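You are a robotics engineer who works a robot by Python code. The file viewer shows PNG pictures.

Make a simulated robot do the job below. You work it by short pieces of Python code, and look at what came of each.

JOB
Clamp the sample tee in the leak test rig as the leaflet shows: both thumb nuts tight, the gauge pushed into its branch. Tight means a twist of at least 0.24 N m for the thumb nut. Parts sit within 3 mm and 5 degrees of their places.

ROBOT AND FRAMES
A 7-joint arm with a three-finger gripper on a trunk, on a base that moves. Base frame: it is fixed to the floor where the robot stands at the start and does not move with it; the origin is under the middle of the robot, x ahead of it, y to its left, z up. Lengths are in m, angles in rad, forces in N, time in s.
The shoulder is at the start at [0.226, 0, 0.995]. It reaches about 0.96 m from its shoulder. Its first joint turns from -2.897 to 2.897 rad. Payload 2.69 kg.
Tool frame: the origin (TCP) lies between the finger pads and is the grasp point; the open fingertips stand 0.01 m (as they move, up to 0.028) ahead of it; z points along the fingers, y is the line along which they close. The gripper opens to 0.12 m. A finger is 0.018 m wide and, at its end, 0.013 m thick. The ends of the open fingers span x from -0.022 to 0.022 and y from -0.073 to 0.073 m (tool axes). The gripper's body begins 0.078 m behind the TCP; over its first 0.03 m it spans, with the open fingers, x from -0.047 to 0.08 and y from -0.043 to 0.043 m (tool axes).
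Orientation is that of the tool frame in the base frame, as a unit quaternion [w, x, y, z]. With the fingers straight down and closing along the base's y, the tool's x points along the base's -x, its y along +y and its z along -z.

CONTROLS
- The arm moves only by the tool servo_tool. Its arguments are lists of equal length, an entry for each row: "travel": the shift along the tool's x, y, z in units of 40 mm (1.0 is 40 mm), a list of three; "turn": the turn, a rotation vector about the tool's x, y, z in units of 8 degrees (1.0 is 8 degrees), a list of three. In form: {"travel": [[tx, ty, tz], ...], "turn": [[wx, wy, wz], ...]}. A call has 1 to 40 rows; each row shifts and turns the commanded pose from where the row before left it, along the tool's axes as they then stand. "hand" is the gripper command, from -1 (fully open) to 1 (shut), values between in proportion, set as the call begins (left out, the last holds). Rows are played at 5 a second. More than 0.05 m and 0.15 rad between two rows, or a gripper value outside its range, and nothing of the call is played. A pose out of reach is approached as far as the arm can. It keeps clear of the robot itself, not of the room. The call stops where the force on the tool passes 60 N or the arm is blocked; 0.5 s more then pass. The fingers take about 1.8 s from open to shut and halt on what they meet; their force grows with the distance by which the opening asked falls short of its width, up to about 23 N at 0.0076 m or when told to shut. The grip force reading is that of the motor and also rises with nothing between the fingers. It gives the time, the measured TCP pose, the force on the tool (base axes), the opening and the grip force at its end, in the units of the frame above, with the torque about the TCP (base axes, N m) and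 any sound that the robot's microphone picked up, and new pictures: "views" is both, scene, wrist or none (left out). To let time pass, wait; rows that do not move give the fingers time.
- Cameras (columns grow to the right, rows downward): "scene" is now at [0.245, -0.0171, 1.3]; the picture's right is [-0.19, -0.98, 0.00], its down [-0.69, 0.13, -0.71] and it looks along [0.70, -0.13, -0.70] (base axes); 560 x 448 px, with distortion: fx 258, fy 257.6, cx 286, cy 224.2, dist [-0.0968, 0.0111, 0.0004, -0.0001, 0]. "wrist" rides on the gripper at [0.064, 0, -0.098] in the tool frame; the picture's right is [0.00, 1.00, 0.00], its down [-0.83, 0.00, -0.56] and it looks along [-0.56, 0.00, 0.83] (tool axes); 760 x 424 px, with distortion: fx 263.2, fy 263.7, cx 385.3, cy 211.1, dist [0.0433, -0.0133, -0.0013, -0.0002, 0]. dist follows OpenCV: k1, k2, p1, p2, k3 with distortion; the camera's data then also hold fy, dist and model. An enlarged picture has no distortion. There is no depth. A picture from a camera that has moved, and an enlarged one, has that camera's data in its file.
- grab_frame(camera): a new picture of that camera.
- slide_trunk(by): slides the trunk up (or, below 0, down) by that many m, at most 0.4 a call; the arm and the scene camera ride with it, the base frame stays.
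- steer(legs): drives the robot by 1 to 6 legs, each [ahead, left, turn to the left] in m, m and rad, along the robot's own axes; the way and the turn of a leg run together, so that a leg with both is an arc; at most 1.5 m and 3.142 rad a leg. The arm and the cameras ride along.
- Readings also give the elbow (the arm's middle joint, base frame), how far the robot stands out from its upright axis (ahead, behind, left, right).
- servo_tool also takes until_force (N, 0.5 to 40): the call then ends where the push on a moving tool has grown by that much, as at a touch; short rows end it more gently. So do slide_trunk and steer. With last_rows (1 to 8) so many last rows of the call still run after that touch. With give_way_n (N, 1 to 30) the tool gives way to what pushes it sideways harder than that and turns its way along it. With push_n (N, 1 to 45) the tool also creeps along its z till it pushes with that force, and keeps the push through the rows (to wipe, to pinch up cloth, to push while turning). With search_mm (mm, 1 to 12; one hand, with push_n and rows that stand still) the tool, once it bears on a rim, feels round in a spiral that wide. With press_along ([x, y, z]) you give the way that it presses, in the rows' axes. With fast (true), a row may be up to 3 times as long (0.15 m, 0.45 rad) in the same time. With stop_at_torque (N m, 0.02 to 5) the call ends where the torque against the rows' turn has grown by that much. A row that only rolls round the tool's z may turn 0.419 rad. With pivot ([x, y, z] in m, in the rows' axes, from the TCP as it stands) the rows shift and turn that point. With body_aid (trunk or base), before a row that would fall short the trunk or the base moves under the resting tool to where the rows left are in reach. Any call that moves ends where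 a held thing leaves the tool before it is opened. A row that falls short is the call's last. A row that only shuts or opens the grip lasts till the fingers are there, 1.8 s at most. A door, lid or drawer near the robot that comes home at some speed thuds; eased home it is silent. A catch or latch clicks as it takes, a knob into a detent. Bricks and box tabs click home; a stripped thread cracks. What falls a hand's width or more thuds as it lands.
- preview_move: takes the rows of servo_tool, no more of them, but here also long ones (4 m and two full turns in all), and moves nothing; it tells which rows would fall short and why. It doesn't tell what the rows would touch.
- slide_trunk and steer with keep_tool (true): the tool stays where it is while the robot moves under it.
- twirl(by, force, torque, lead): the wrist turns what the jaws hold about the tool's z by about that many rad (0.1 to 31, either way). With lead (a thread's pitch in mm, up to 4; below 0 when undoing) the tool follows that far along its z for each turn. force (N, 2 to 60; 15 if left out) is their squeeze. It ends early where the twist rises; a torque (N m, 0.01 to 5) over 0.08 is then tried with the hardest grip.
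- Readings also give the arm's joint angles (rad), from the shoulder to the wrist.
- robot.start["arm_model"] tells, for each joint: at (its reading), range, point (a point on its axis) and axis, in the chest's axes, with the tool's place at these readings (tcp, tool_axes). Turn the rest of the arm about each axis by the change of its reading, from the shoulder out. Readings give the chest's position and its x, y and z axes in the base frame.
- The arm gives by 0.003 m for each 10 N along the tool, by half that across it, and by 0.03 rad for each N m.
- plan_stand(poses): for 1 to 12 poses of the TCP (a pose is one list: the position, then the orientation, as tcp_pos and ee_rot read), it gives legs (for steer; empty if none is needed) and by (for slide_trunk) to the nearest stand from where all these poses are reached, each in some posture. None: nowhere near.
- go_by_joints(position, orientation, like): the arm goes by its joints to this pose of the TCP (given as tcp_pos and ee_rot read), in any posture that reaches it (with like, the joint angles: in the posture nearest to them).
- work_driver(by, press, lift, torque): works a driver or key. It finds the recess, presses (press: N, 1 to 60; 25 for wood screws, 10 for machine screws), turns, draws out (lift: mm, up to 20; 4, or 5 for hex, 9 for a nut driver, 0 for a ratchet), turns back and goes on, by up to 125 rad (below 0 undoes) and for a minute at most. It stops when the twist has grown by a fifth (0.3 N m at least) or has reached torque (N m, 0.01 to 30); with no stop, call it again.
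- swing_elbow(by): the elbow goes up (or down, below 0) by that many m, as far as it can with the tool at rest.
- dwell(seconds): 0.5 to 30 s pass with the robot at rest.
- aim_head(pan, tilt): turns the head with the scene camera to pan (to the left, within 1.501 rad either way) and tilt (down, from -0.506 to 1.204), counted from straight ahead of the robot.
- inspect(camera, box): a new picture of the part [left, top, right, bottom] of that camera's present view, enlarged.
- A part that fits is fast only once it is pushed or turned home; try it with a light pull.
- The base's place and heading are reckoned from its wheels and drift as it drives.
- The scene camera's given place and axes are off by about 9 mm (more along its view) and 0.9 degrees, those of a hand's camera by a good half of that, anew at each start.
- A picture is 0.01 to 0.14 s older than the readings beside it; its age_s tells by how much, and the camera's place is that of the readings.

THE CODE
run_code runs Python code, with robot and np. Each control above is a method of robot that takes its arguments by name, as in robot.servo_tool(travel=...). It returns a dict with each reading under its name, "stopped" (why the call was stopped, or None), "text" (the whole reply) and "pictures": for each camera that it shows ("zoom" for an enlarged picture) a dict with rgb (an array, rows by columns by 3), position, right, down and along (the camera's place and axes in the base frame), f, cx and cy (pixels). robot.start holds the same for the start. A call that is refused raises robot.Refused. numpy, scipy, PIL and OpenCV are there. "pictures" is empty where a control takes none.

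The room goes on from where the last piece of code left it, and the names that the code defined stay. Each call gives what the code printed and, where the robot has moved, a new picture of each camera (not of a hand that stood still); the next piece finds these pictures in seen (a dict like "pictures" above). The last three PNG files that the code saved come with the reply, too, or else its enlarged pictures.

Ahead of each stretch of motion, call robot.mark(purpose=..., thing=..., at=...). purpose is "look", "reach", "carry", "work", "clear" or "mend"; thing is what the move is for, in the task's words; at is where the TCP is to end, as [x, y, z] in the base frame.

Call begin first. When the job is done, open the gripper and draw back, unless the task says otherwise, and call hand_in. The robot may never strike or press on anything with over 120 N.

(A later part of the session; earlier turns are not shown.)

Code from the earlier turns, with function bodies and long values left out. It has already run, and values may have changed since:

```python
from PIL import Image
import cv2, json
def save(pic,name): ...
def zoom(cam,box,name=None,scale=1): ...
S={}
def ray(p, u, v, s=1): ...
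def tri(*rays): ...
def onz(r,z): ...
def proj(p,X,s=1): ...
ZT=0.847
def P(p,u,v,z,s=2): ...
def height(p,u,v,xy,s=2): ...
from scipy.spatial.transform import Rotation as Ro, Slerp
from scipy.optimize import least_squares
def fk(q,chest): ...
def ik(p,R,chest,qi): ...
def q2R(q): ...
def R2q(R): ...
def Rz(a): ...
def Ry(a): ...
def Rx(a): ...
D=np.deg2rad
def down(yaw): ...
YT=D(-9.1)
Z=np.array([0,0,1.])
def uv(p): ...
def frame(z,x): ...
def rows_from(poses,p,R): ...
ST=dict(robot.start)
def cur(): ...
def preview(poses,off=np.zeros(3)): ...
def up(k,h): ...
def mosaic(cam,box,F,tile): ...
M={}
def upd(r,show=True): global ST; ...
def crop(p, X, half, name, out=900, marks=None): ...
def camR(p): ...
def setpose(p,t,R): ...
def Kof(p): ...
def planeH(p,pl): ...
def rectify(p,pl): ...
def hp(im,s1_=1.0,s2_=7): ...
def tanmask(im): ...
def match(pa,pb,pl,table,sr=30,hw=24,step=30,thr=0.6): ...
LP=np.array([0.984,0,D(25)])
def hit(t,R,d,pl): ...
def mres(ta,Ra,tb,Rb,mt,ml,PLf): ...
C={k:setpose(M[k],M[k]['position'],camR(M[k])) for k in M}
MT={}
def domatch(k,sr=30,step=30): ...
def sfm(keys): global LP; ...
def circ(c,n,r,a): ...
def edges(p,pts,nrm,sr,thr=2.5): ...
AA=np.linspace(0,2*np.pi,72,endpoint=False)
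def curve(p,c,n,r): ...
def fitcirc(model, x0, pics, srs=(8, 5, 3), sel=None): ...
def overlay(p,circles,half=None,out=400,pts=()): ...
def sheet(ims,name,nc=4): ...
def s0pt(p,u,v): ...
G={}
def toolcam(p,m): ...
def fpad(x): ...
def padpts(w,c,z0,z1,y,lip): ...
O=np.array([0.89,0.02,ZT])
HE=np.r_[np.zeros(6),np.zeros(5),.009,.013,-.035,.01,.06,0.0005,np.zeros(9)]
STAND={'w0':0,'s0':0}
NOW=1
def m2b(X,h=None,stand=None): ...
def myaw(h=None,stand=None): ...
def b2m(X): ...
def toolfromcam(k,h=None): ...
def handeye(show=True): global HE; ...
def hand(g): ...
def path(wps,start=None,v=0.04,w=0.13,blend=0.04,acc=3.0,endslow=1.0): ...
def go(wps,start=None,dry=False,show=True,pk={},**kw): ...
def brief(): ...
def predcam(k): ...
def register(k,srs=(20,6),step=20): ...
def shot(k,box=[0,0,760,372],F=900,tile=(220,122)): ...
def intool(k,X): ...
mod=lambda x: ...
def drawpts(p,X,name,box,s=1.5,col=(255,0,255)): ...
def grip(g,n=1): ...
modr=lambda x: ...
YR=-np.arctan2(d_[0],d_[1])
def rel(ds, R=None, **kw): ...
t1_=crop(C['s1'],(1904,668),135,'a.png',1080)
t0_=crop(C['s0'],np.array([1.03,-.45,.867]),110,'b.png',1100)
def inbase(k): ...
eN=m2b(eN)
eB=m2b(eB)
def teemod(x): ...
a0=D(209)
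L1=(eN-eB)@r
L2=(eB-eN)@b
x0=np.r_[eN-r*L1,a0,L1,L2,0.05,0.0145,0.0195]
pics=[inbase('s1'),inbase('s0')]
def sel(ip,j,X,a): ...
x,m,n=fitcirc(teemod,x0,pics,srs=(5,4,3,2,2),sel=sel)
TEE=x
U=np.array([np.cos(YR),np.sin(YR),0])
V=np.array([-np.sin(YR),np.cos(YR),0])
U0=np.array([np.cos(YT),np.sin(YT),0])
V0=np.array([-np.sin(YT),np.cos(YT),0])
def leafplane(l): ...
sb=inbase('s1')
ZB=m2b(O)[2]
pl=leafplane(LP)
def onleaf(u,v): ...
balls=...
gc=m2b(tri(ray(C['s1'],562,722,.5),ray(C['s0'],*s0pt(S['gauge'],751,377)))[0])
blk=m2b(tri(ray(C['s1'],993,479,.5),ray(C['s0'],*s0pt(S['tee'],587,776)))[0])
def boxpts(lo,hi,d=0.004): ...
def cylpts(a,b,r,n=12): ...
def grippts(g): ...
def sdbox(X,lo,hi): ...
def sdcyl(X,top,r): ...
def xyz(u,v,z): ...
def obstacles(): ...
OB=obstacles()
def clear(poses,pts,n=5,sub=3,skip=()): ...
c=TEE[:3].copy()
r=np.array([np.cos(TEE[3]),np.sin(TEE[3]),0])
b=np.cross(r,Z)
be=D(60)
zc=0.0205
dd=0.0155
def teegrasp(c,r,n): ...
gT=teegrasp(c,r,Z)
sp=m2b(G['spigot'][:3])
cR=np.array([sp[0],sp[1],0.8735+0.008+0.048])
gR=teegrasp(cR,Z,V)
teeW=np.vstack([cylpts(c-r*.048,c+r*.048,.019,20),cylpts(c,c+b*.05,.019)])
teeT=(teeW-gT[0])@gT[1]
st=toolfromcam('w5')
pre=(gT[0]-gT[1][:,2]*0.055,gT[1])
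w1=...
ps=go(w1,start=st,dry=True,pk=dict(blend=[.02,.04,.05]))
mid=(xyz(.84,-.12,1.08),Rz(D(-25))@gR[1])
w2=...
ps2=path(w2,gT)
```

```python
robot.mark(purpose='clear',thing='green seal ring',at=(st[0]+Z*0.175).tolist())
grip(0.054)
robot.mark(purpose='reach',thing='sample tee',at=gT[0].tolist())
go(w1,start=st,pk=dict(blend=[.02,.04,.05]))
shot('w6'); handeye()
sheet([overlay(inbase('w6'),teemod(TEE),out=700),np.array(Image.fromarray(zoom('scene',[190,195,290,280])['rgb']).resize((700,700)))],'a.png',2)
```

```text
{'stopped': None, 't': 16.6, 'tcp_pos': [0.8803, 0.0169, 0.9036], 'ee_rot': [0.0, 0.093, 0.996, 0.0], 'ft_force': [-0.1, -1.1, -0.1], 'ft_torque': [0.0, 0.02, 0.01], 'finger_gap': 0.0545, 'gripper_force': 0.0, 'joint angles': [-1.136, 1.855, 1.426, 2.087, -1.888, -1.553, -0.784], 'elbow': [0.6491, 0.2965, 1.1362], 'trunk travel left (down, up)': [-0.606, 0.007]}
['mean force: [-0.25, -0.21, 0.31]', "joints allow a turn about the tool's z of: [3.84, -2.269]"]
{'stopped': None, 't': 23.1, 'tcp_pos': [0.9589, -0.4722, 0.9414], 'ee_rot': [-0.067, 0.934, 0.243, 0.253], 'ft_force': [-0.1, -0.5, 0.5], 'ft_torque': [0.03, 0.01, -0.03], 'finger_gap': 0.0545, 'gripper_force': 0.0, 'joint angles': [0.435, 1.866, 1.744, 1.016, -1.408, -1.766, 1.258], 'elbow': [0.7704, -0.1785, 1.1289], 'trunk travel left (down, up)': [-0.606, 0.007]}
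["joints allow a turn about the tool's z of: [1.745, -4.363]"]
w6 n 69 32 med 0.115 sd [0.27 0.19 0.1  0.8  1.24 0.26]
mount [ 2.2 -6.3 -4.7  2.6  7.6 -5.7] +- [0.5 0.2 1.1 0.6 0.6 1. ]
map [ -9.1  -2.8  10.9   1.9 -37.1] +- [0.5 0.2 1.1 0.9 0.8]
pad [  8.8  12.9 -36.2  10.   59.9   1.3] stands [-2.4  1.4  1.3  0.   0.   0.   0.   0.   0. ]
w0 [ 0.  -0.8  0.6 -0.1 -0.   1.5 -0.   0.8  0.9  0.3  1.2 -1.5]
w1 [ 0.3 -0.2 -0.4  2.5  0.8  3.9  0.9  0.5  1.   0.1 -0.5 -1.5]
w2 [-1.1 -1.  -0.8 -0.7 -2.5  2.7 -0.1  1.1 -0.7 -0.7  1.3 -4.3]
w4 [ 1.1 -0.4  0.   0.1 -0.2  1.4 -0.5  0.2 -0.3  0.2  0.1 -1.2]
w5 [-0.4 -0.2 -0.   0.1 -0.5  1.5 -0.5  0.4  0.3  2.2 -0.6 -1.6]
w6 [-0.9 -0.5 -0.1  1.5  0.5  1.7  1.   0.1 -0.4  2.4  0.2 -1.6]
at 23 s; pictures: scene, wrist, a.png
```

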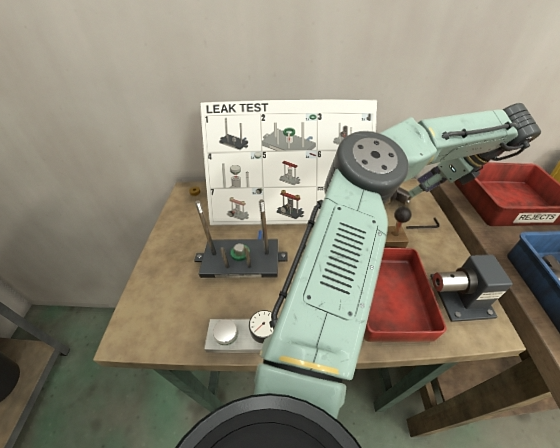

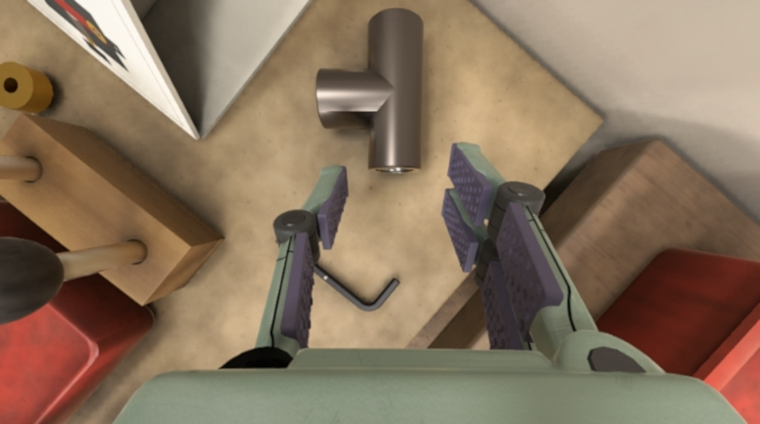

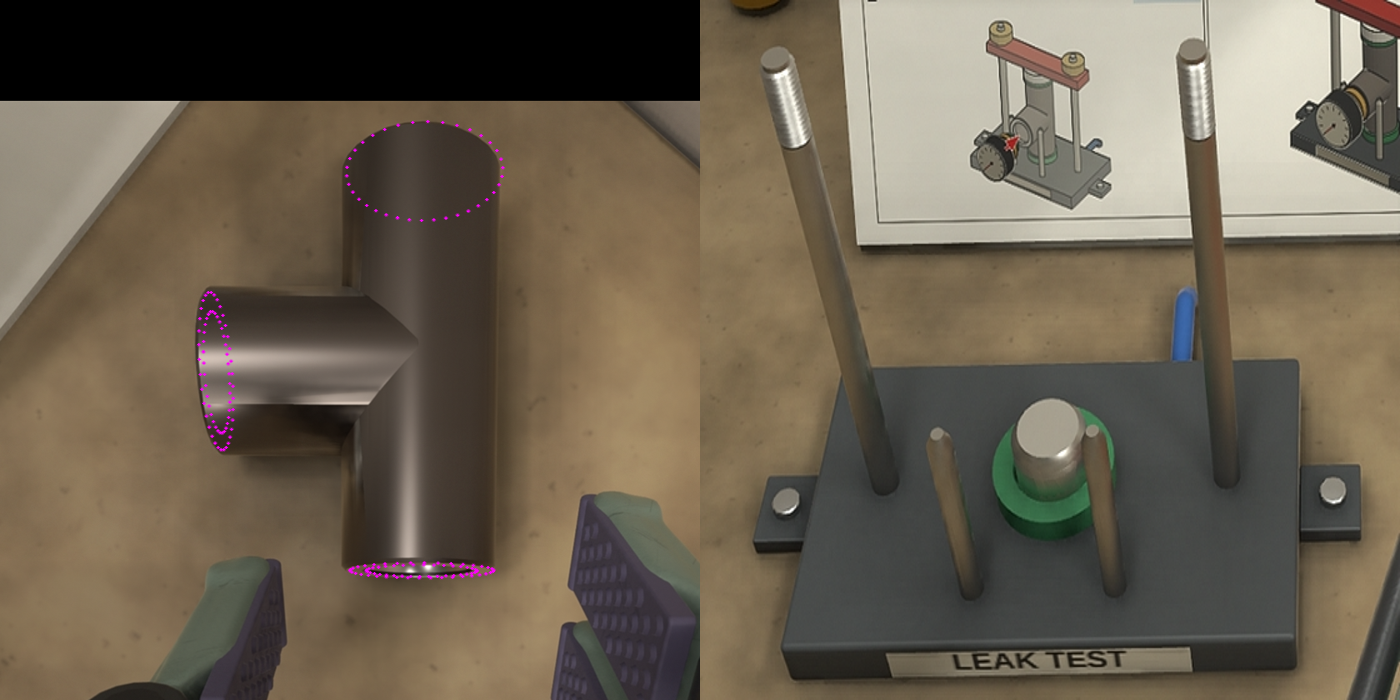

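```python
def limb(cam,c,ax,r,ts):
    w=cam-c; w=w-ax*(w@ax); d=np.linalg.norm(w); e1=w/d; e2=np.cross(ax,e1); ca=r/d; sa=np.sqrt(1-ca*ca)
    X=np.vstack([c+np.outer(ts,ax)+r*(ca*e1+s*sa*e2) for s in(1,-1)]); return X,np.tile(ax,(len(X),1))
def arc(c,n,r,cam=None,side=0,m=36):
    n=np.array(n,float)
    if side==0: a=np.linspace(0,2*np.pi,2*m,endpoint=False); X=circ(c,n,r,a)
    else:
        w=cam-c; w=w-n*(w@n); d=np.linalg.norm(w); e1=w/d; e2=np.cross(n,e1); h=np.arccos(min(r/d,.9))
        a=np.linspace(-h,h,m) if side>0 else np.linspace(h,2*np.pi-h,m); X=c+r*(np.outer(np.cos(a),e1)+np.outer(np.sin(a),e2))
    return X,np.cross(n,X-c)/r
def fitedge(model,x0,pics,srs=(8,5,3,2),mask=None,prior=5,thr=2.5):
    x=np.array(x0,float); x0=x.copy()
    def pts(x,p):
        m=model(x,p['position']); return np.vstack([a for a,_ in m]),np.vstack([a for _,a in m])
    for sr in srs:
        obs=[]
        for ip,p in enumerate(pics):
            X,T=pts(x,p); a=proj(p,X); t=proj(p,X+T*1e-4)-a; t/=np.linalg.norm(t,axis=1)[:,None]; nr=np.stack([t[:,1],-t[:,0]],1)
            e,ok=edges(p,a,nr,sr,thr)
            if mask: ok&=mask(ip,X,a)
            obs.append((p,e,nr,ok))
        f=lambda y:np.concatenate([((proj(p,pts(y,p)[0])-e)*nr).sum(1)[ok] for p,e,nr,ok in obs]+[(y-x0)*prior])
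        s=least_squares(f,x,loss='cauchy',f_scale=max(0.5,sr/5),x_scale=0.001); x=s.x
    print('fit',x,'med',np.median(abs(s.fun)).round(2),len(s.fun))
    return x
def showfit(model,x,p,out=600,pad=1.25):
    a=proj(p,np.vstack([a for a,_ in model(x,p['position'])])); c=(a.min(0)+a.max(0))/2; half=int((a.max(0)-a.min(0)).max()/2*pad+5)
    l,t=int(c[0]-half),int(c[1]-half); s=out/(2*half)
    im=np.array(Image.fromarray(p['rgb']).crop((l,t,l+2*half,t+2*half)).resize((out,out),Image.BICUBIC))
    for q in a[::2]: cv2.circle(im,tuple(np.round((((q-[l,t])+.5)*s-.5)*16).astype(int)),16,(255,0,255),-1,cv2.LINE_AA,4)
    return im
def teesil(c,Rm,cam):
    r,b=Rm[:,0],Rm[:,1]; o=[limb(cam,c,r,.019,np.linspace(-.045,.045,40)),limb(cam,c,b,.019,np.linspace(.022,.048,14))]
    for ax,L in((r,.048),(-r,.048),(b,.0502)):
        e=c+ax*L
        if (cam-e)@ax>0.01: o+=[arc(e,ax,.0137),arc(e,ax,.0178)]
        else: o+=[arc(e-ax*.001,ax,.0188,cam,1,72),arc(e-ax*.001,ax,.0188,cam,1,72)]
    return o
def tm(x,cam):
    r=np.array([np.cos(x[2]),np.sin(x[2]),0]); b=np.cross(r,Z); return teesil(np.array([x[0],x[1],x[3]]),np.stack([r,b,np.cross(r,b)],1),cam)
ZB=m2b(O)[2]
pics=[inbase(k) for k in('w6','s1','s0')]
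xt=fitedge(tm,[TEE[0],TEE[1],TEE[3],ZB+.019],pics); print(np.rad2deg(xt[2]),xt[3]-ZB)
sheet([showfit(tm,xt,p) for p in pics[:2]],'a.png',2)
```

```text
fit [ 1.0208 -0.4373  3.6532  0.8766] med 0.47 1445
209.31069629949576 0.01865768069629481
at 23 s; pictures: a.png
```

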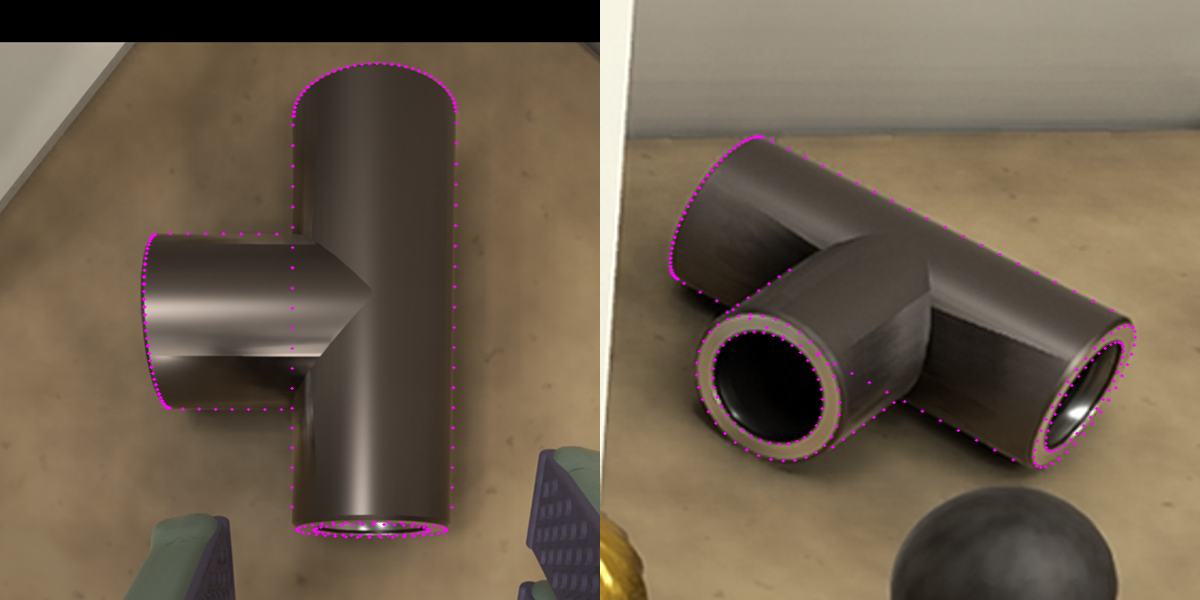

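```python
c=np.array([xt[0],xt[1],xt[3]+0.0003]); r=np.array([np.cos(xt[2]),np.sin(xt[2]),0]); b=np.cross(r,Z)
gT=teegrasp(c,r,Z); st=toolfromcam('w6'); print(st[0],gT[0],(gT[0]-st[0])@st[1])
robot.mark(purpose='reach',thing='sample tee',at=gT[0].tolist())
go([(gT[0]-gT[1][:,2]*0.025,gT[1]),gT],start=st,pk=dict(v=0.018,blend=0.01,endslow=2))
if np.linalg.norm(ST['ft_force'])<5: grip(0.0)
```

```text
[ 0.958  -0.4727  0.9413] [ 0.9836 -0.4582  0.8947] [0.0017 0.0001 0.055 ]
{'stopped': None, 't': 25.0, 'tcp_pos': [0.9845, -0.4567, 0.8952], 'ee_rot': [-0.064, 0.934, 0.244, 0.252], 'ft_force': [-0.7, -0.7, 0.3], 'ft_torque': [0.0, -0.02, -0.04], 'finger_gap': 0.054, 'gripper_force': 0.1, 'joint angles': [0.387, 1.808, 1.782, 1.037, -1.384, -1.682, 1.255], 'elbow': [0.7842, -0.1691, 1.1077], 'trunk travel left (down, up)': [-0.606, 0.007]}
["joints allow a turn about the tool's z of: [1.745, -4.363]"]
{'stopped': None, 't': 25.8, 'tcp_pos': [0.9839, -0.4583, 0.8955], 'ee_rot': [-0.063, 0.935, 0.244, 0.25], 'ft_force': [0.0, 0.7, 2.4], 'ft_torque': [-0.01, 0.0, 0.07], 'finger_gap': 0.038, 'gripper_force': 23.1, 'joint angles': [0.387, 1.808, 1.777, 1.03, -1.386, -1.684, 1.258], 'elbow': [0.7815, -0.1656, 1.1083], 'trunk travel left (down, up)': [-0.606, 0.007]}
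['mean force: [-0.53, -0.33, 1.2]', "joints allow a turn about the tool's z of: [1.745, -4.363]"]
at 26 s; pictures: scene, wrist
```

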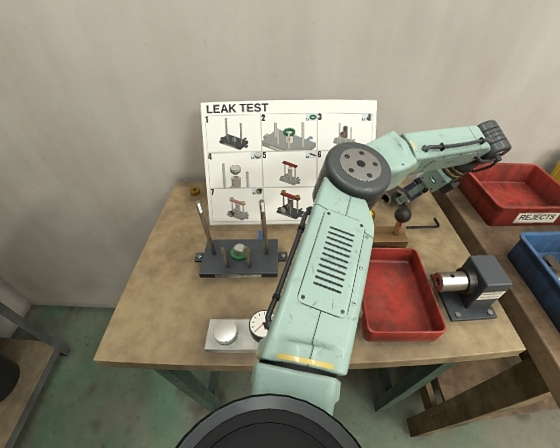

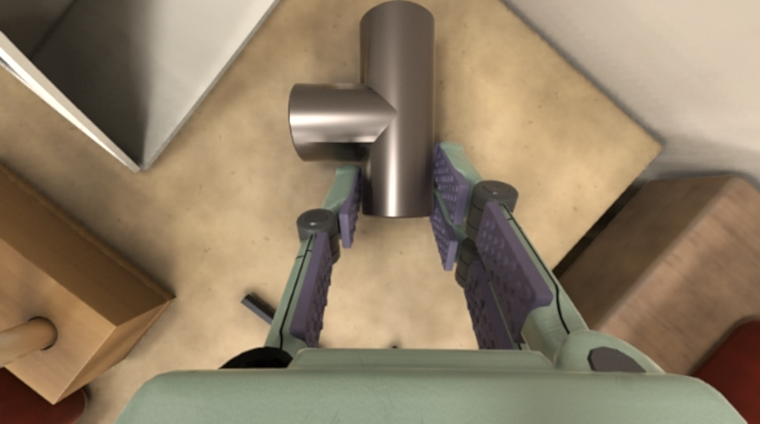

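```python
teeC0=(c-gT[0])@gT[1]; teeR0=gT[1].T@np.stack([r,b,np.cross(r,b)],1)
def tmh(x,cam): return teesil(teeC0+x[:3],Ro.from_rotvec(x[3:6]).as_matrix()@teeR0,cam)
def teeinhand(x0=np.zeros(6),srs=(12,8,5,3,2)):
    p=toolcam(mosaic('wrist',[250,0,470,235],900,(220,122)),HE)
    x=fitedge(tmh,x0,[p],srs=srs); return x,showfit(tmh,x,p)
xa,ia=teeinhand()
robot.mark(purpose='carry',thing='sample tee',at=gR[0].tolist())
go([(gT[0]+Z*0.03,Ro.from_rotvec(b*D(12)).as_matrix()@gT[1])],pk=dict(v=0.012,w=0.07))
xb,ib=teeinhand(xa)
sheet([ia,ib],'a.png',2)
```

```text
fit [ 0.0002 -0.0003  0.0012  0.01   -0.0085 -0.0104] med 0.44 475
{'stopped': None, 't': 27.5, 'tcp_pos': [0.9837, -0.4582, 0.9227], 'ee_rot': [-0.041, 0.956, 0.25, 0.149], 'ft_force': [1.1, -0.2, -5.0], 'ft_torque': [-0.09, 0.12, 0.0], 'finger_gap': 0.038, 'gripper_force': 22.6, 'joint angles': [0.365, 1.806, 1.656, 0.911, -1.504, -1.714, 1.384], 'elbow': [0.7853, -0.1606, 1.1128], 'trunk travel left (down, up)': [-0.606, 0.007]}
["joints allow a turn about the tool's z of: [1.571, -4.363]"]
fit [ 0.0005  0.0003  0.002  -0.0679  0.015  -0.0528] med 0.43 289
at 27 s; pictures: scene, wrist, a.png
```

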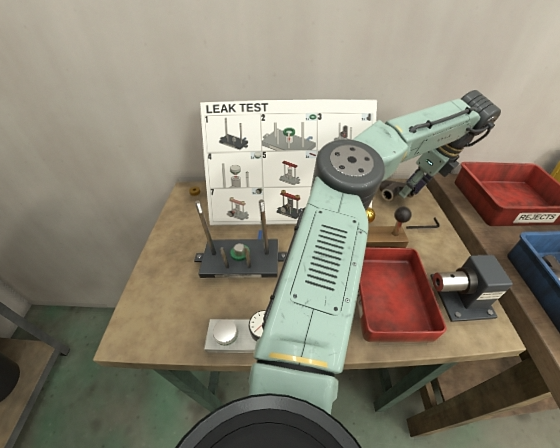

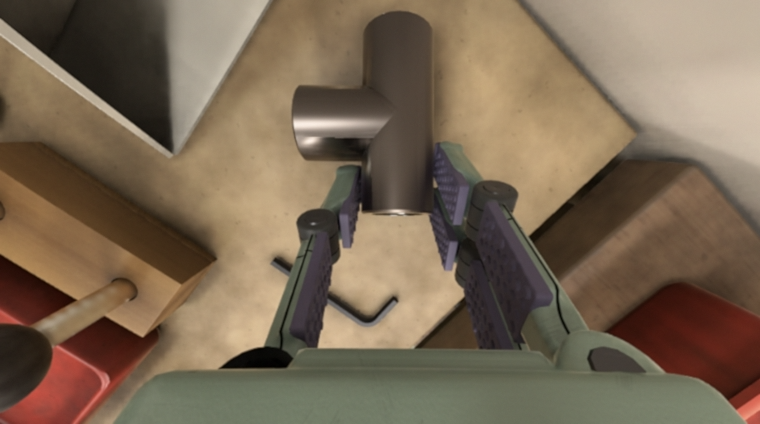

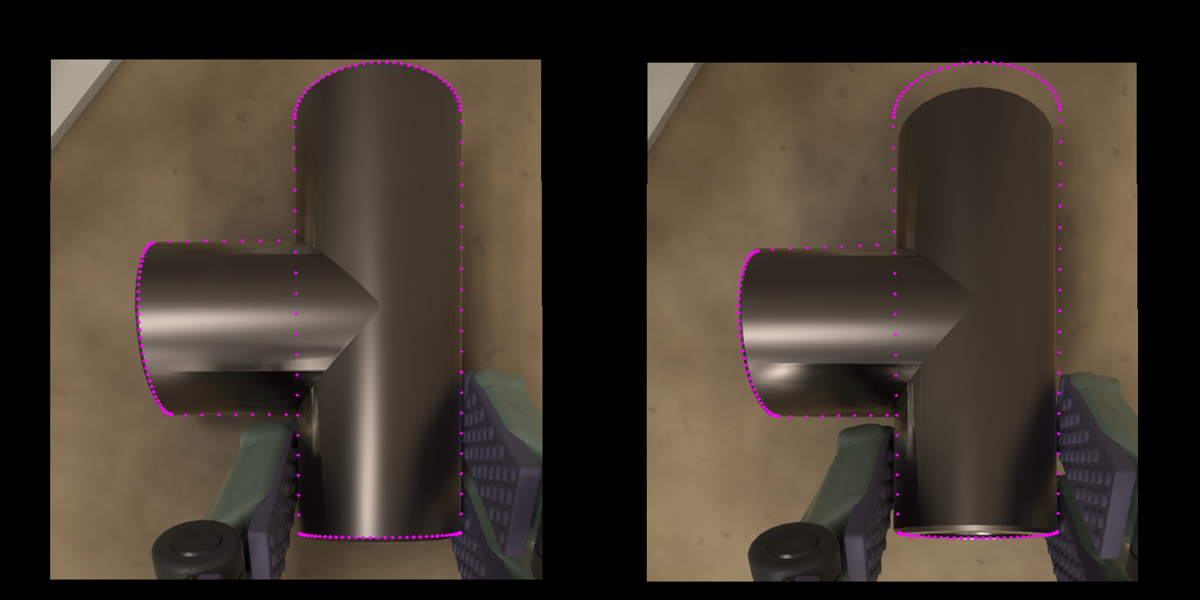

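```python
def droop(a):
    Rm=Ro.from_rotvec([0,a,0]).as_matrix(); pv=np.array([0,0,zc]); return np.r_[Rm@(teeC0-pv)+pv-teeC0+[0,0,.001],0,a,0]
p=toolcam(mosaic('wrist',[250,0,470,235],900,(220,122)),HE)
res=[fitedge(tmh,droop(D(a)),[p],srs=(10,8,5,3,2)) for a in(-5,-8,-11,-14)]
shot('w7')
xb=res[2]
pt,Rt=toolfromcam('w7')
cc=pt+Rt@(teeC0+xb[:3]); Rm=Rt@Ro.from_rotvec(xb[3:]).as_matrix()@teeR0
print(cc,Rm,'lowest',circ(cc-Rm[:,0]*.048,Rm[:,0],.0185,AA)[:,2].min()-ZB)
sheet([showfit(tmh,xb,p),np.array(Image.fromarray(zoom('scene',[365,155,450,225])['rgb']).resize((600,600)))],'a.png',2)
```

```text
fit [-0.0018  0.      0.004   0.0144 -0.1139  0.0073] med 0.32 496
fit [-0.0018  0.      0.004   0.0144 -0.1139  0.0073] med 0.32 498
fit [-0.0015 -0.0002  0.0048 -0.0053 -0.1423 -0.0052] med 0.57 341
fit [-0.0012 -0.0001  0.0047 -0.057  -0.1406 -0.0368] med 0.65 423
w7 n 51 0 med 0.161 sd [0.4  0.42 0.12 1.95 1.88 0.54]
[ 1.0177 -0.4395  0.8906] [[-0.8135 -0.4952 -0.305 ]
 [-0.4629  0.8688 -0.1759]
 [ 0.3521 -0.0019 -0.9359]] lowest -0.0015658248946257558
at 27 s; pictures: a.png
```

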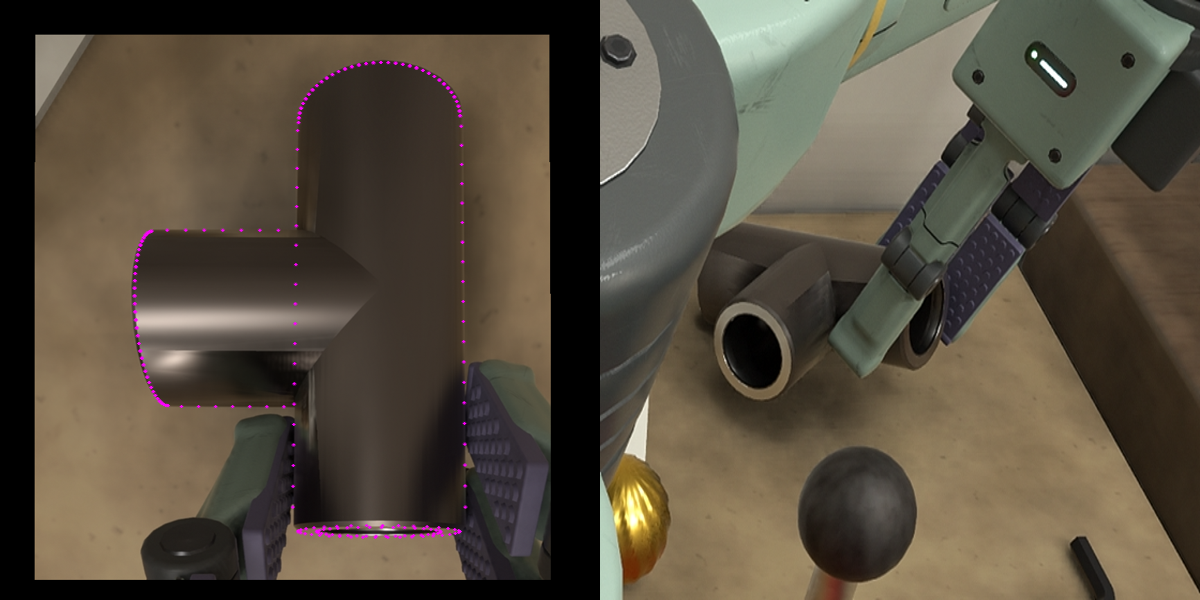

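```python
xb=res[0]; del MT['w7']
def teehand(x): return teeC0+x[:3],Ro.from_rotvec(x[3:]).as_matrix()@teeR0
ch,Rh=teehand(xb); t=-ch[0]/Rh[0,0]; print('crossing',ch+t*Rh[:,0],'d',0.048-t,'beta',np.rad2deg(np.arccos(-Rh[2,0])))
cc=pt+Rt@ch; Rm=Rt@Rh; low0=circ(cc-Rm[:,0]*.0475,Rm[:,0],.0185,AA)[:,2].min()-ZB; th0=np.arcsin(Rm[2,0]); print('low',low0,np.rad2deg(th0),pt)
sb=inbase('s1'); key=[uv(P(sb,*q,ZB+.003,.5)) for q in((987,440),(1088,436),(1074,411))]; print(key)
OB=obstacles()
OB['key']=lambda X:np.minimum(sdbox(X,[key[0][0]-.004,key[1][1]-.003,0],[key[0][0]+.005,key[0][1],ZB+.006]),sdbox(X,[key[0][0],key[1][1]-.004,0],[key[2][0],key[1][1]+.006,ZB+.006]))
teeL=np.vstack([cylpts([-.0475,0,0],[.0475,0,0],.0187,20),cylpts([0,0,0],[0,.05,0],.019)])
def tipped(th,back,lift):
    R=Ro.from_rotvec(b*(th-th0)).as_matrix()@Rt
    X=(teeL@Rh.T+ch)@R.T
    p=pt+Rt[:,2]*.02+r*back-R[:,2]*.02; p[2]=ZB+lift-X[:,2].min(); return p,R
ths=np.linspace(th0,D(64),7)
w3=[tipped(a,0.065*i/6,0.0008) for i,a in enumerate(ths)][1:]+[tipped(D(68),0.078,0.025)]
ps=path(w3,(pt,Rt),v=0.015,w=0.08,blend=0.006); print(len(ps)); clear(ps,grippts(.038)); clear(ps,teeL@Rh.T+ch)
print([round((((teeL@Rh.T+ch)@R.T+p)[:,2].min()-ZB)*1000,1) for p,R in [(pt,Rt)]+ps])
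_=go(w3,start=(pt,Rt),pk=dict(v=0.015,w=0.08,blend=0.006),dry=True)
```

```text
crossing [0.     0.0001 0.0212] d 0.01518096829117866 beta 53.47506412393944
low 0.00039392362817114446 18.989689625438427 [ 0.9849 -0.4584  0.9222]
[array([ 0.9494, -0.24  ,  0.8609]), array([ 0.9525, -0.3291,  0.8609]), array([ 0.9845, -0.3307,  0.8609])]
15
clear [('wall', 17, 14), ('table', 32, 0), ('leaf', 45, 11), ('bench', 66, 8), ('key', 70, 5)]
clear [('table', 0, 0), ('key', 31, 14), ('leaf', 49, 0), ('wall', 54, 0), ('bench', 66, 14)]
[np.float64(0.2), np.float64(0.2), np.float64(0.3), np.float64(0.6), np.float64(0.6), np.float64(0.7), np.float64(0.6), np.float64(0.7), np.float64(0.7), np.float64(0.6), np.float64(0.7), np.float64(0.6), np.float64(5.5), np.float64(16.1), np.float64(22.6), np.float64(25.0)]
15 would fall short: row 14 (row 14: the arm is stretched; short by 0.005 m and 0.017 rad; no clear posture reaches the last pose from here; it does with the base 0.1 m ahead and 0.0 to the left; it does with the tool turned by [-0.192, -0.105, 0.14] rad about the base axes; with body_aid the robot looks for a place from which the rows are in reach)
at 27 s; pictures: scene, wrist
```

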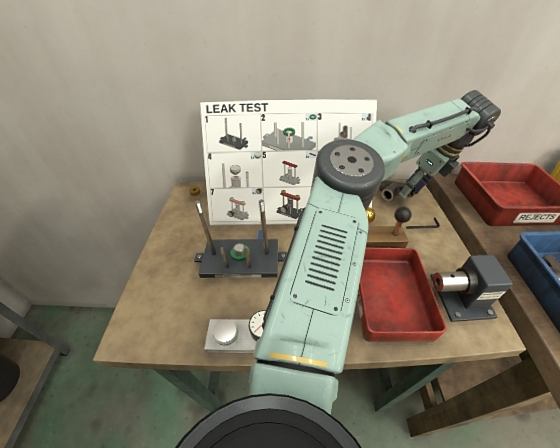

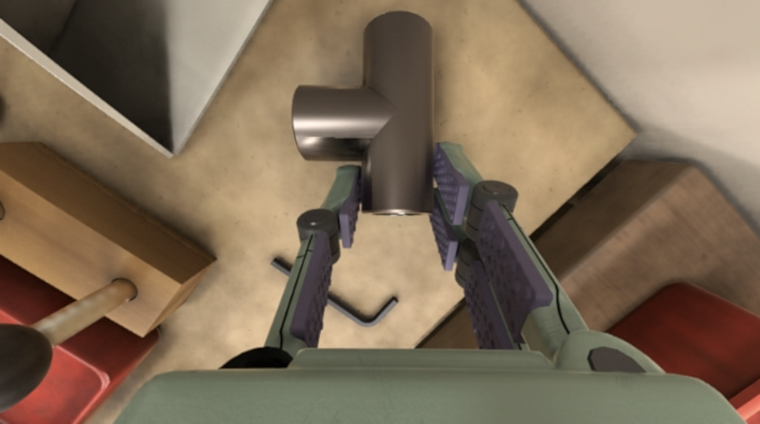

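```python
g0=pt+Rt[:,2]*.02; print(uv(g0))
def tipped(th,yaw,u,v,lift):
    R=Rz(yaw)@Ro.from_rotvec(b*(th-th0)).as_matrix()@Rt
    X=(teeL@Rh.T+ch)@R.T
    p=xyz(u,v,0)-R[:,2]*.02; p[2]=ZB+lift-X[:,2].min(); return p,R
u0,v0,_=uv(g0)
w3=[tipped(th0+(D(63)-th0)*t,D(18)*t,u0+(0.992-u0)*t,v0+(-0.283-v0)*t,0.0008) for t in np.linspace(0,1,7)[1:]]+[tipped(D(67),D(24),0.975,-0.277,0.03)]
pk3=dict(v=0.015,w=0.08,blend=0.006)
ps=go(w3,start=(pt,Rt),pk=pk3,dry=True); clear(ps,grippts(.038)); clear(ps,teeL@Rh.T+ch)
def teeplace(ch,Rh):
    sp=m2b(G['spigot'][:3]); Rw=np.stack([Z,-U,np.cross(Z,-U)],1); R=Rw@Rh.T
    return np.array([sp[0],sp[1],ZB+0.016+0.008+0.048])-R@ch,R
gR=teeplace(ch,Rh)
w4=[tipped(D(80),D(45),0.92,-0.255,0.13),tipped(D(88),D(50),0.79,-0.08,0.135),(gR[0]-U*.075+Z*.10-V*.03,gR[1]),(gR[0]+Z*.09,gR[1]),(gR[0]+Z*.035,gR[1])]
ps2=path(w4,w3[-1],v=0.03); print(len(ps2)); clear(ps2,grippts(.038),8); clear(ps2,teeL@Rh.T+ch,8); clear([gR],grippts(.038))
print(preview(w3+ps2[1::2]+[gR]))
```

```text
[ 1.0562 -0.2685  0.9031]
16 every row is in reach
clear [('leaf', 9, 11), ('table', 32, 0), ('key', 67, 11), ('wall', 67, 11), ('ball1', 70, 15)]
clear [('table', 0, 0), ('key', 28, 11), ('block', 39, 13), ('ball1', 46, 15), ('leaf', 48, 0)]
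27
clear [('studL', 13, 26), ('leaf', 17, 0), ('studR', 40, 19), ('pinR', 53, 26), ('pinL', 53, 26), ('ball1', 68, 2), ('spigot', 81, 26), ('ball0', 88, 10)]
clear [('pinL', 15, 26), ('pinR', 15, 26), ('ball1', 19, 7), ('spigot', 22, 26), ('studR', 32, 22), ('key', 33, 0), ('table', 35, 0), ('studL', 36, 24)]
clear [('studL', 9, 0), ('pinL', 24, 0), ('pinR', 24, 0), ('studR', 41, 0), ('spigot', 46, 0)]
every row is in reach
at 27 s; pictures: scene, wrist
```

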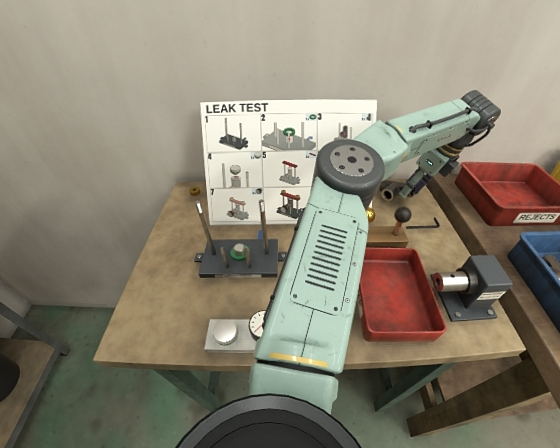

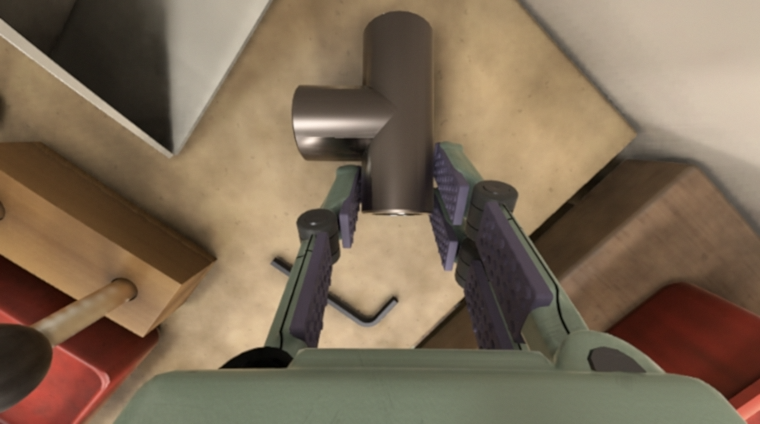

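```python
def mk(yw,u1,v1,th1=62):
    return [tipped(th0+(D(th1)-th0)*t,D(yw)*t,u0+(u1-u0)*t,v0+(v1-v0)*t,0.0008) for t in np.linspace(0,1,7)[1:]]+[tipped(D(th1+4),D(yw+6),u1-0.018,v1,0.03)]
for o in((10,0.98,-0.295),(10,0.975,-0.29),(5,0.975,-0.29),(14,0.98,-0.305),(8,0.972,-0.30)):
    print(o); ps=go(mk(*o),start=(pt,Rt),pk=pk3,dry=True); clear(ps,grippts(.038),3); clear(ps,teeL@Rh.T+ch,4)
```

```text
(10, 0.98, -0.295)
15 every row is in reach
clear [('leaf', 22, 11), ('table', 32, 0), ('key', 64, 10)]
clear [('table', 0, 0), ('key', 23, 12), ('block', 44, 12), ('leaf', 48, 0)]
(10, 0.975, -0.29)
15 every row is in reach
clear [('leaf', 19, 10), ('table', 32, 0), ('key', 63, 6)]
clear [('table', 0, 0), ('key', 19, 12), ('block', 37, 11), ('ball1', 46, 14)]
(5, 0.975, -0.29)
15 every row is in reach
clear [('leaf', 21, 11), ('table', 32, 0), ('key', 64, 5)]
clear [('table', 0, 0), ('key', 20, 12), ('block', 38, 12), ('ball1', 47, 14)]
(14, 0.98, -0.305)
16 every row is in reach
clear [('leaf', 27, 12), ('table', 32, 0), ('key', 64, 10)]
clear [('table', 0, 0), ('key', 21, 13), ('leaf', 48, 0), ('block', 51, 12)]
(8, 0.972, -0.3)
15 every row is in reach
clear [('leaf', 28, 11), ('table', 32, 0), ('key', 62, 5)]
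clear [('table', 0, 0), ('key', 17, 12), ('block', 44, 11), ('leaf', 48, 0)]
at 27 s; pictures: scene, wrist
```

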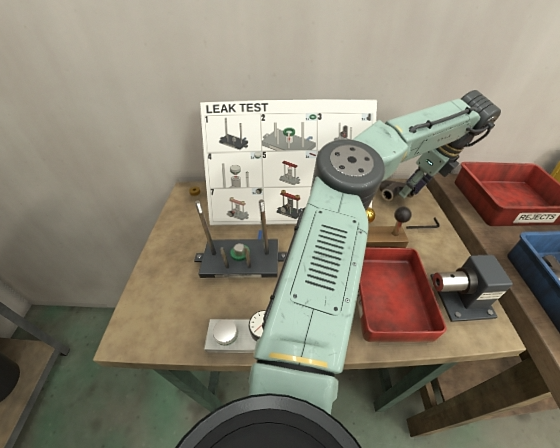

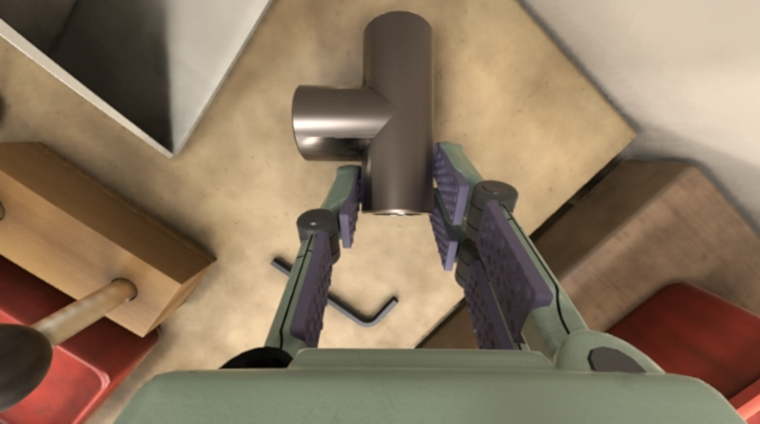

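```python
w3=mk(12,0.976,-0.305)
robot.mark(purpose='carry',thing='sample tee',at=gR[0].tolist())
go(w3,start=(pt,Rt),pk=pk3)
xc,ic=teeinhand(xb)
ch,Rh=teehand(xc); t=-ch[0]/Rh[0,0]; print('crossing',ch+t*Rh[:,0],'d',0.048-t,'beta',np.rad2deg(np.arccos(-Rh[2,0])))
sheet([ic],'a.png',1)
```

```text
{'stopped': None, 't': 30.9, 'tcp_pos': [0.8908, -0.4652, 0.986], 'ee_rot': [0.1, 0.887, 0.386, -0.233], 'ft_force': [-0.9, 0.4, -5.7], 'ft_torque': [-0.05, -0.03, 0.03], 'finger_gap': 0.038, 'gripper_force': 23.4, 'joint angles': [0.101, 1.688, 1.278, 1.11, -1.998, -1.628, 1.011], 'elbow': [0.8211, -0.0719, 1.0817], 'trunk travel left (down, up)': [-0.606, 0.007]}
["joints allow a turn about the tool's z of: [1.92, -4.363]"]
fit [-0.0028 -0.0001  0.0031  0.0184 -0.1282  0.0079] med 0.51 392
crossing [ 0.     -0.      0.0205] d 0.016093627427469365 beta 52.6540031730365
at 31 s; pictures: scene, wrist, a.png
```

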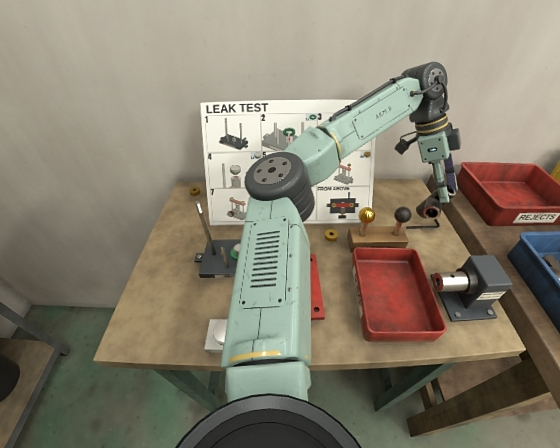

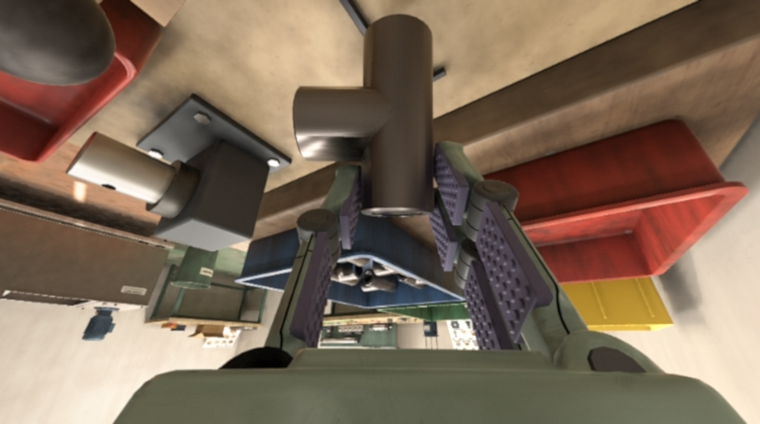

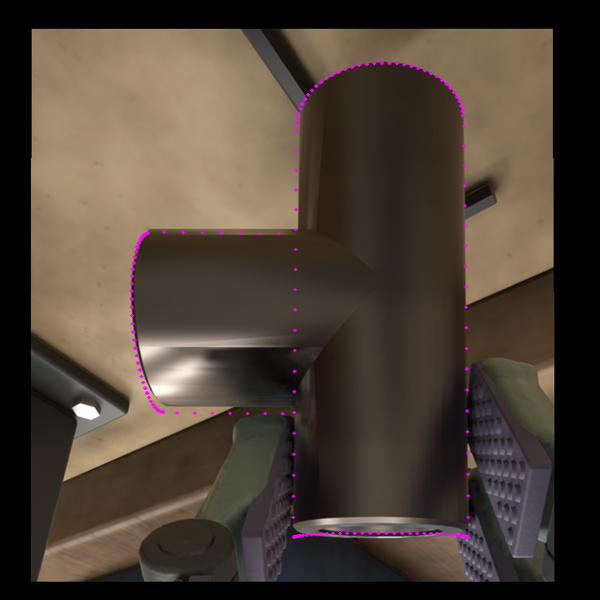

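```python
def teesil(c,Rm,cam,vis=None):
    r,b=Rm[:,0],Rm[:,1]; o=[limb(cam,c,r,.019,np.linspace(-.045,.045,40)),limb(cam,c,b,.019,np.linspace(.022,.048,24))]
    for i,(ax,L) in enumerate(((r,.048),(-r,.048),(b,.0502))):
        e=c+ax*L
        if (vis[i] if vis else (cam-e)@ax>0.01): o+=[arc(e,ax,.0137),arc(e,ax,.0178)]
        else: o+=[arc(e-ax*.001,ax,.0188,cam,1,48)]
    return o
def tmh(x,cam): return teesil(teeC0+x[:3],Ro.from_rotvec(x[3:6]).as_matrix()@teeR0,cam,(1,0,0))
p=toolcam(mosaic('wrist',[250,0,470,235],900,(220,122)),HE)
res=[fitedge(tmh,droop(D(a)),[p],srs=(8,5,3,2)) for a in(-7,-8.5,-10,-11.5)]
sheet([showfit(tmh,x,p,500) for x in res],'a.png',2)
```

```text
fit [-0.0027 -0.      0.0058  0.0157 -0.1187  0.0168] med 0.63 320
fit [-0.0027 -0.      0.0057  0.0143 -0.1219  0.0153] med 0.66 320
fit [-0.0027 -0.      0.0057  0.0141 -0.1221  0.0152] med 0.68 320
fit [-0.002   0.      0.006  -0.0534 -0.1588 -0.0349] med 0.55 313
at 31 s; pictures: a.png
```

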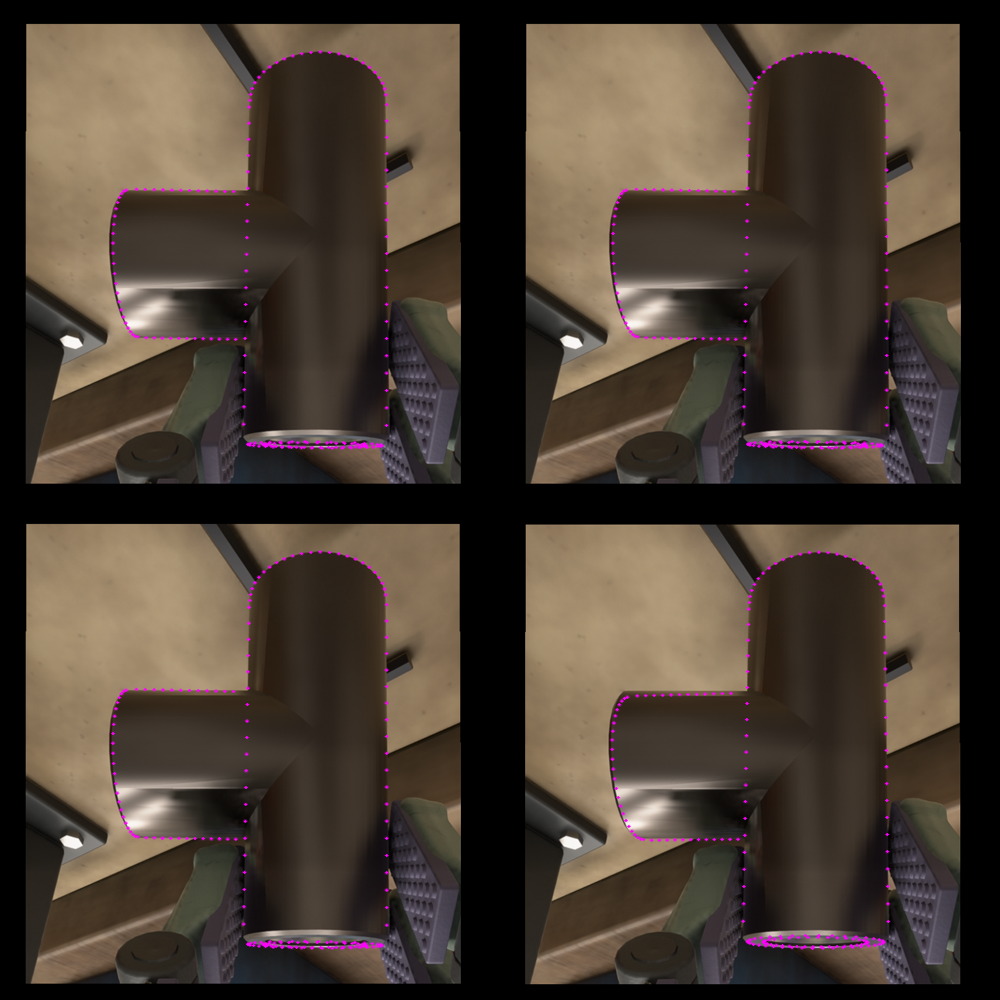

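```python
xc=droop(D(-8))+[0,0,0,.012,0,.007]; ch,Rh=teehand(xc); gR=teeplace(ch,Rh)
w4=[tipped(D(78),D(42),0.915,-0.275,0.135),tipped(D(87),D(50),0.79,-0.08,0.14),(gR[0]-U*.075+Z*.105-V*.03,gR[1]),(gR[0]+Z*.095,gR[1]),(gR[0]+Z*.035,gR[1])]
pk4=dict(v=0.03,w=0.1,endslow=2,blend=[.04,.04,.03,.025])
ps=go(w4,dry=True,pk=pk4); clear(ps,grippts(.038),6); clear(ps,teeL@Rh.T+ch,8)
robot.mark(purpose='carry',thing='sample tee',at=gR[0].tolist())
go(w4,pk=pk4)
shot('w8')
def sshot(k,box=[170,150,360,350]):
    M[k]=mosaic('scene',box,1500,(95,76)); STAND[k]=NOW; ref=SREF
    C[k]=setpose(M[k],C[ref]['position'],camR(C[ref])); register(k,step=30); print('moved',(C[k]['position']-C[ref]['position'])*1000)
SREF='s1'
sshot('s8')
save(M['s8'],'a.png')
```

```text
30 every row is in reach
clear [('studL', 13, 27), ('leaf', 36, 0), ('studR', 41, 27), ('pinL', 53, 29), ('pinR', 53, 29), ('ball1', 78, 0)]
clear [('pinL', 15, 29), ('pinR', 15, 29), ('spigot', 22, 29), ('ball1', 26, 9), ('key', 27, 0), ('studR', 32, 24), ('table', 32, 0), ('studL', 36, 26)]
{'stopped': None, 't': 37.4, 'tcp_pos': [0.8838, 0.0316, 1.0129], 'ee_rot': [0.282, 0.688, 0.581, -0.33], 'ft_force': [0.2, 0.5, -5.5], 'ft_torque': [0.08, -0.05, 0.0], 'finger_gap': 0.038, 'gripper_force': 22.6, 'joint angles': [-1.164, 1.281, 0.942, 1.778, -2.234, -1.775, 0.894], 'elbow': [0.6377, 0.3101, 0.9416], 'trunk travel left (down, up)': [-0.606, 0.007]}
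["joints allow a turn about the tool's z of: [2.269, -4.363]"]
w8 n 111 456 med 0.091 sd [0.07 0.03 0.05 0.16 0.09 0.18]
s8 n 219 206 med 0.083 sd [0.11 0.13 0.13 0.18 0.25 0.12]
moved [ 0.6639 -0.1786 -0.0418]
at 37 s; pictures: scene, wrist, a.png
```

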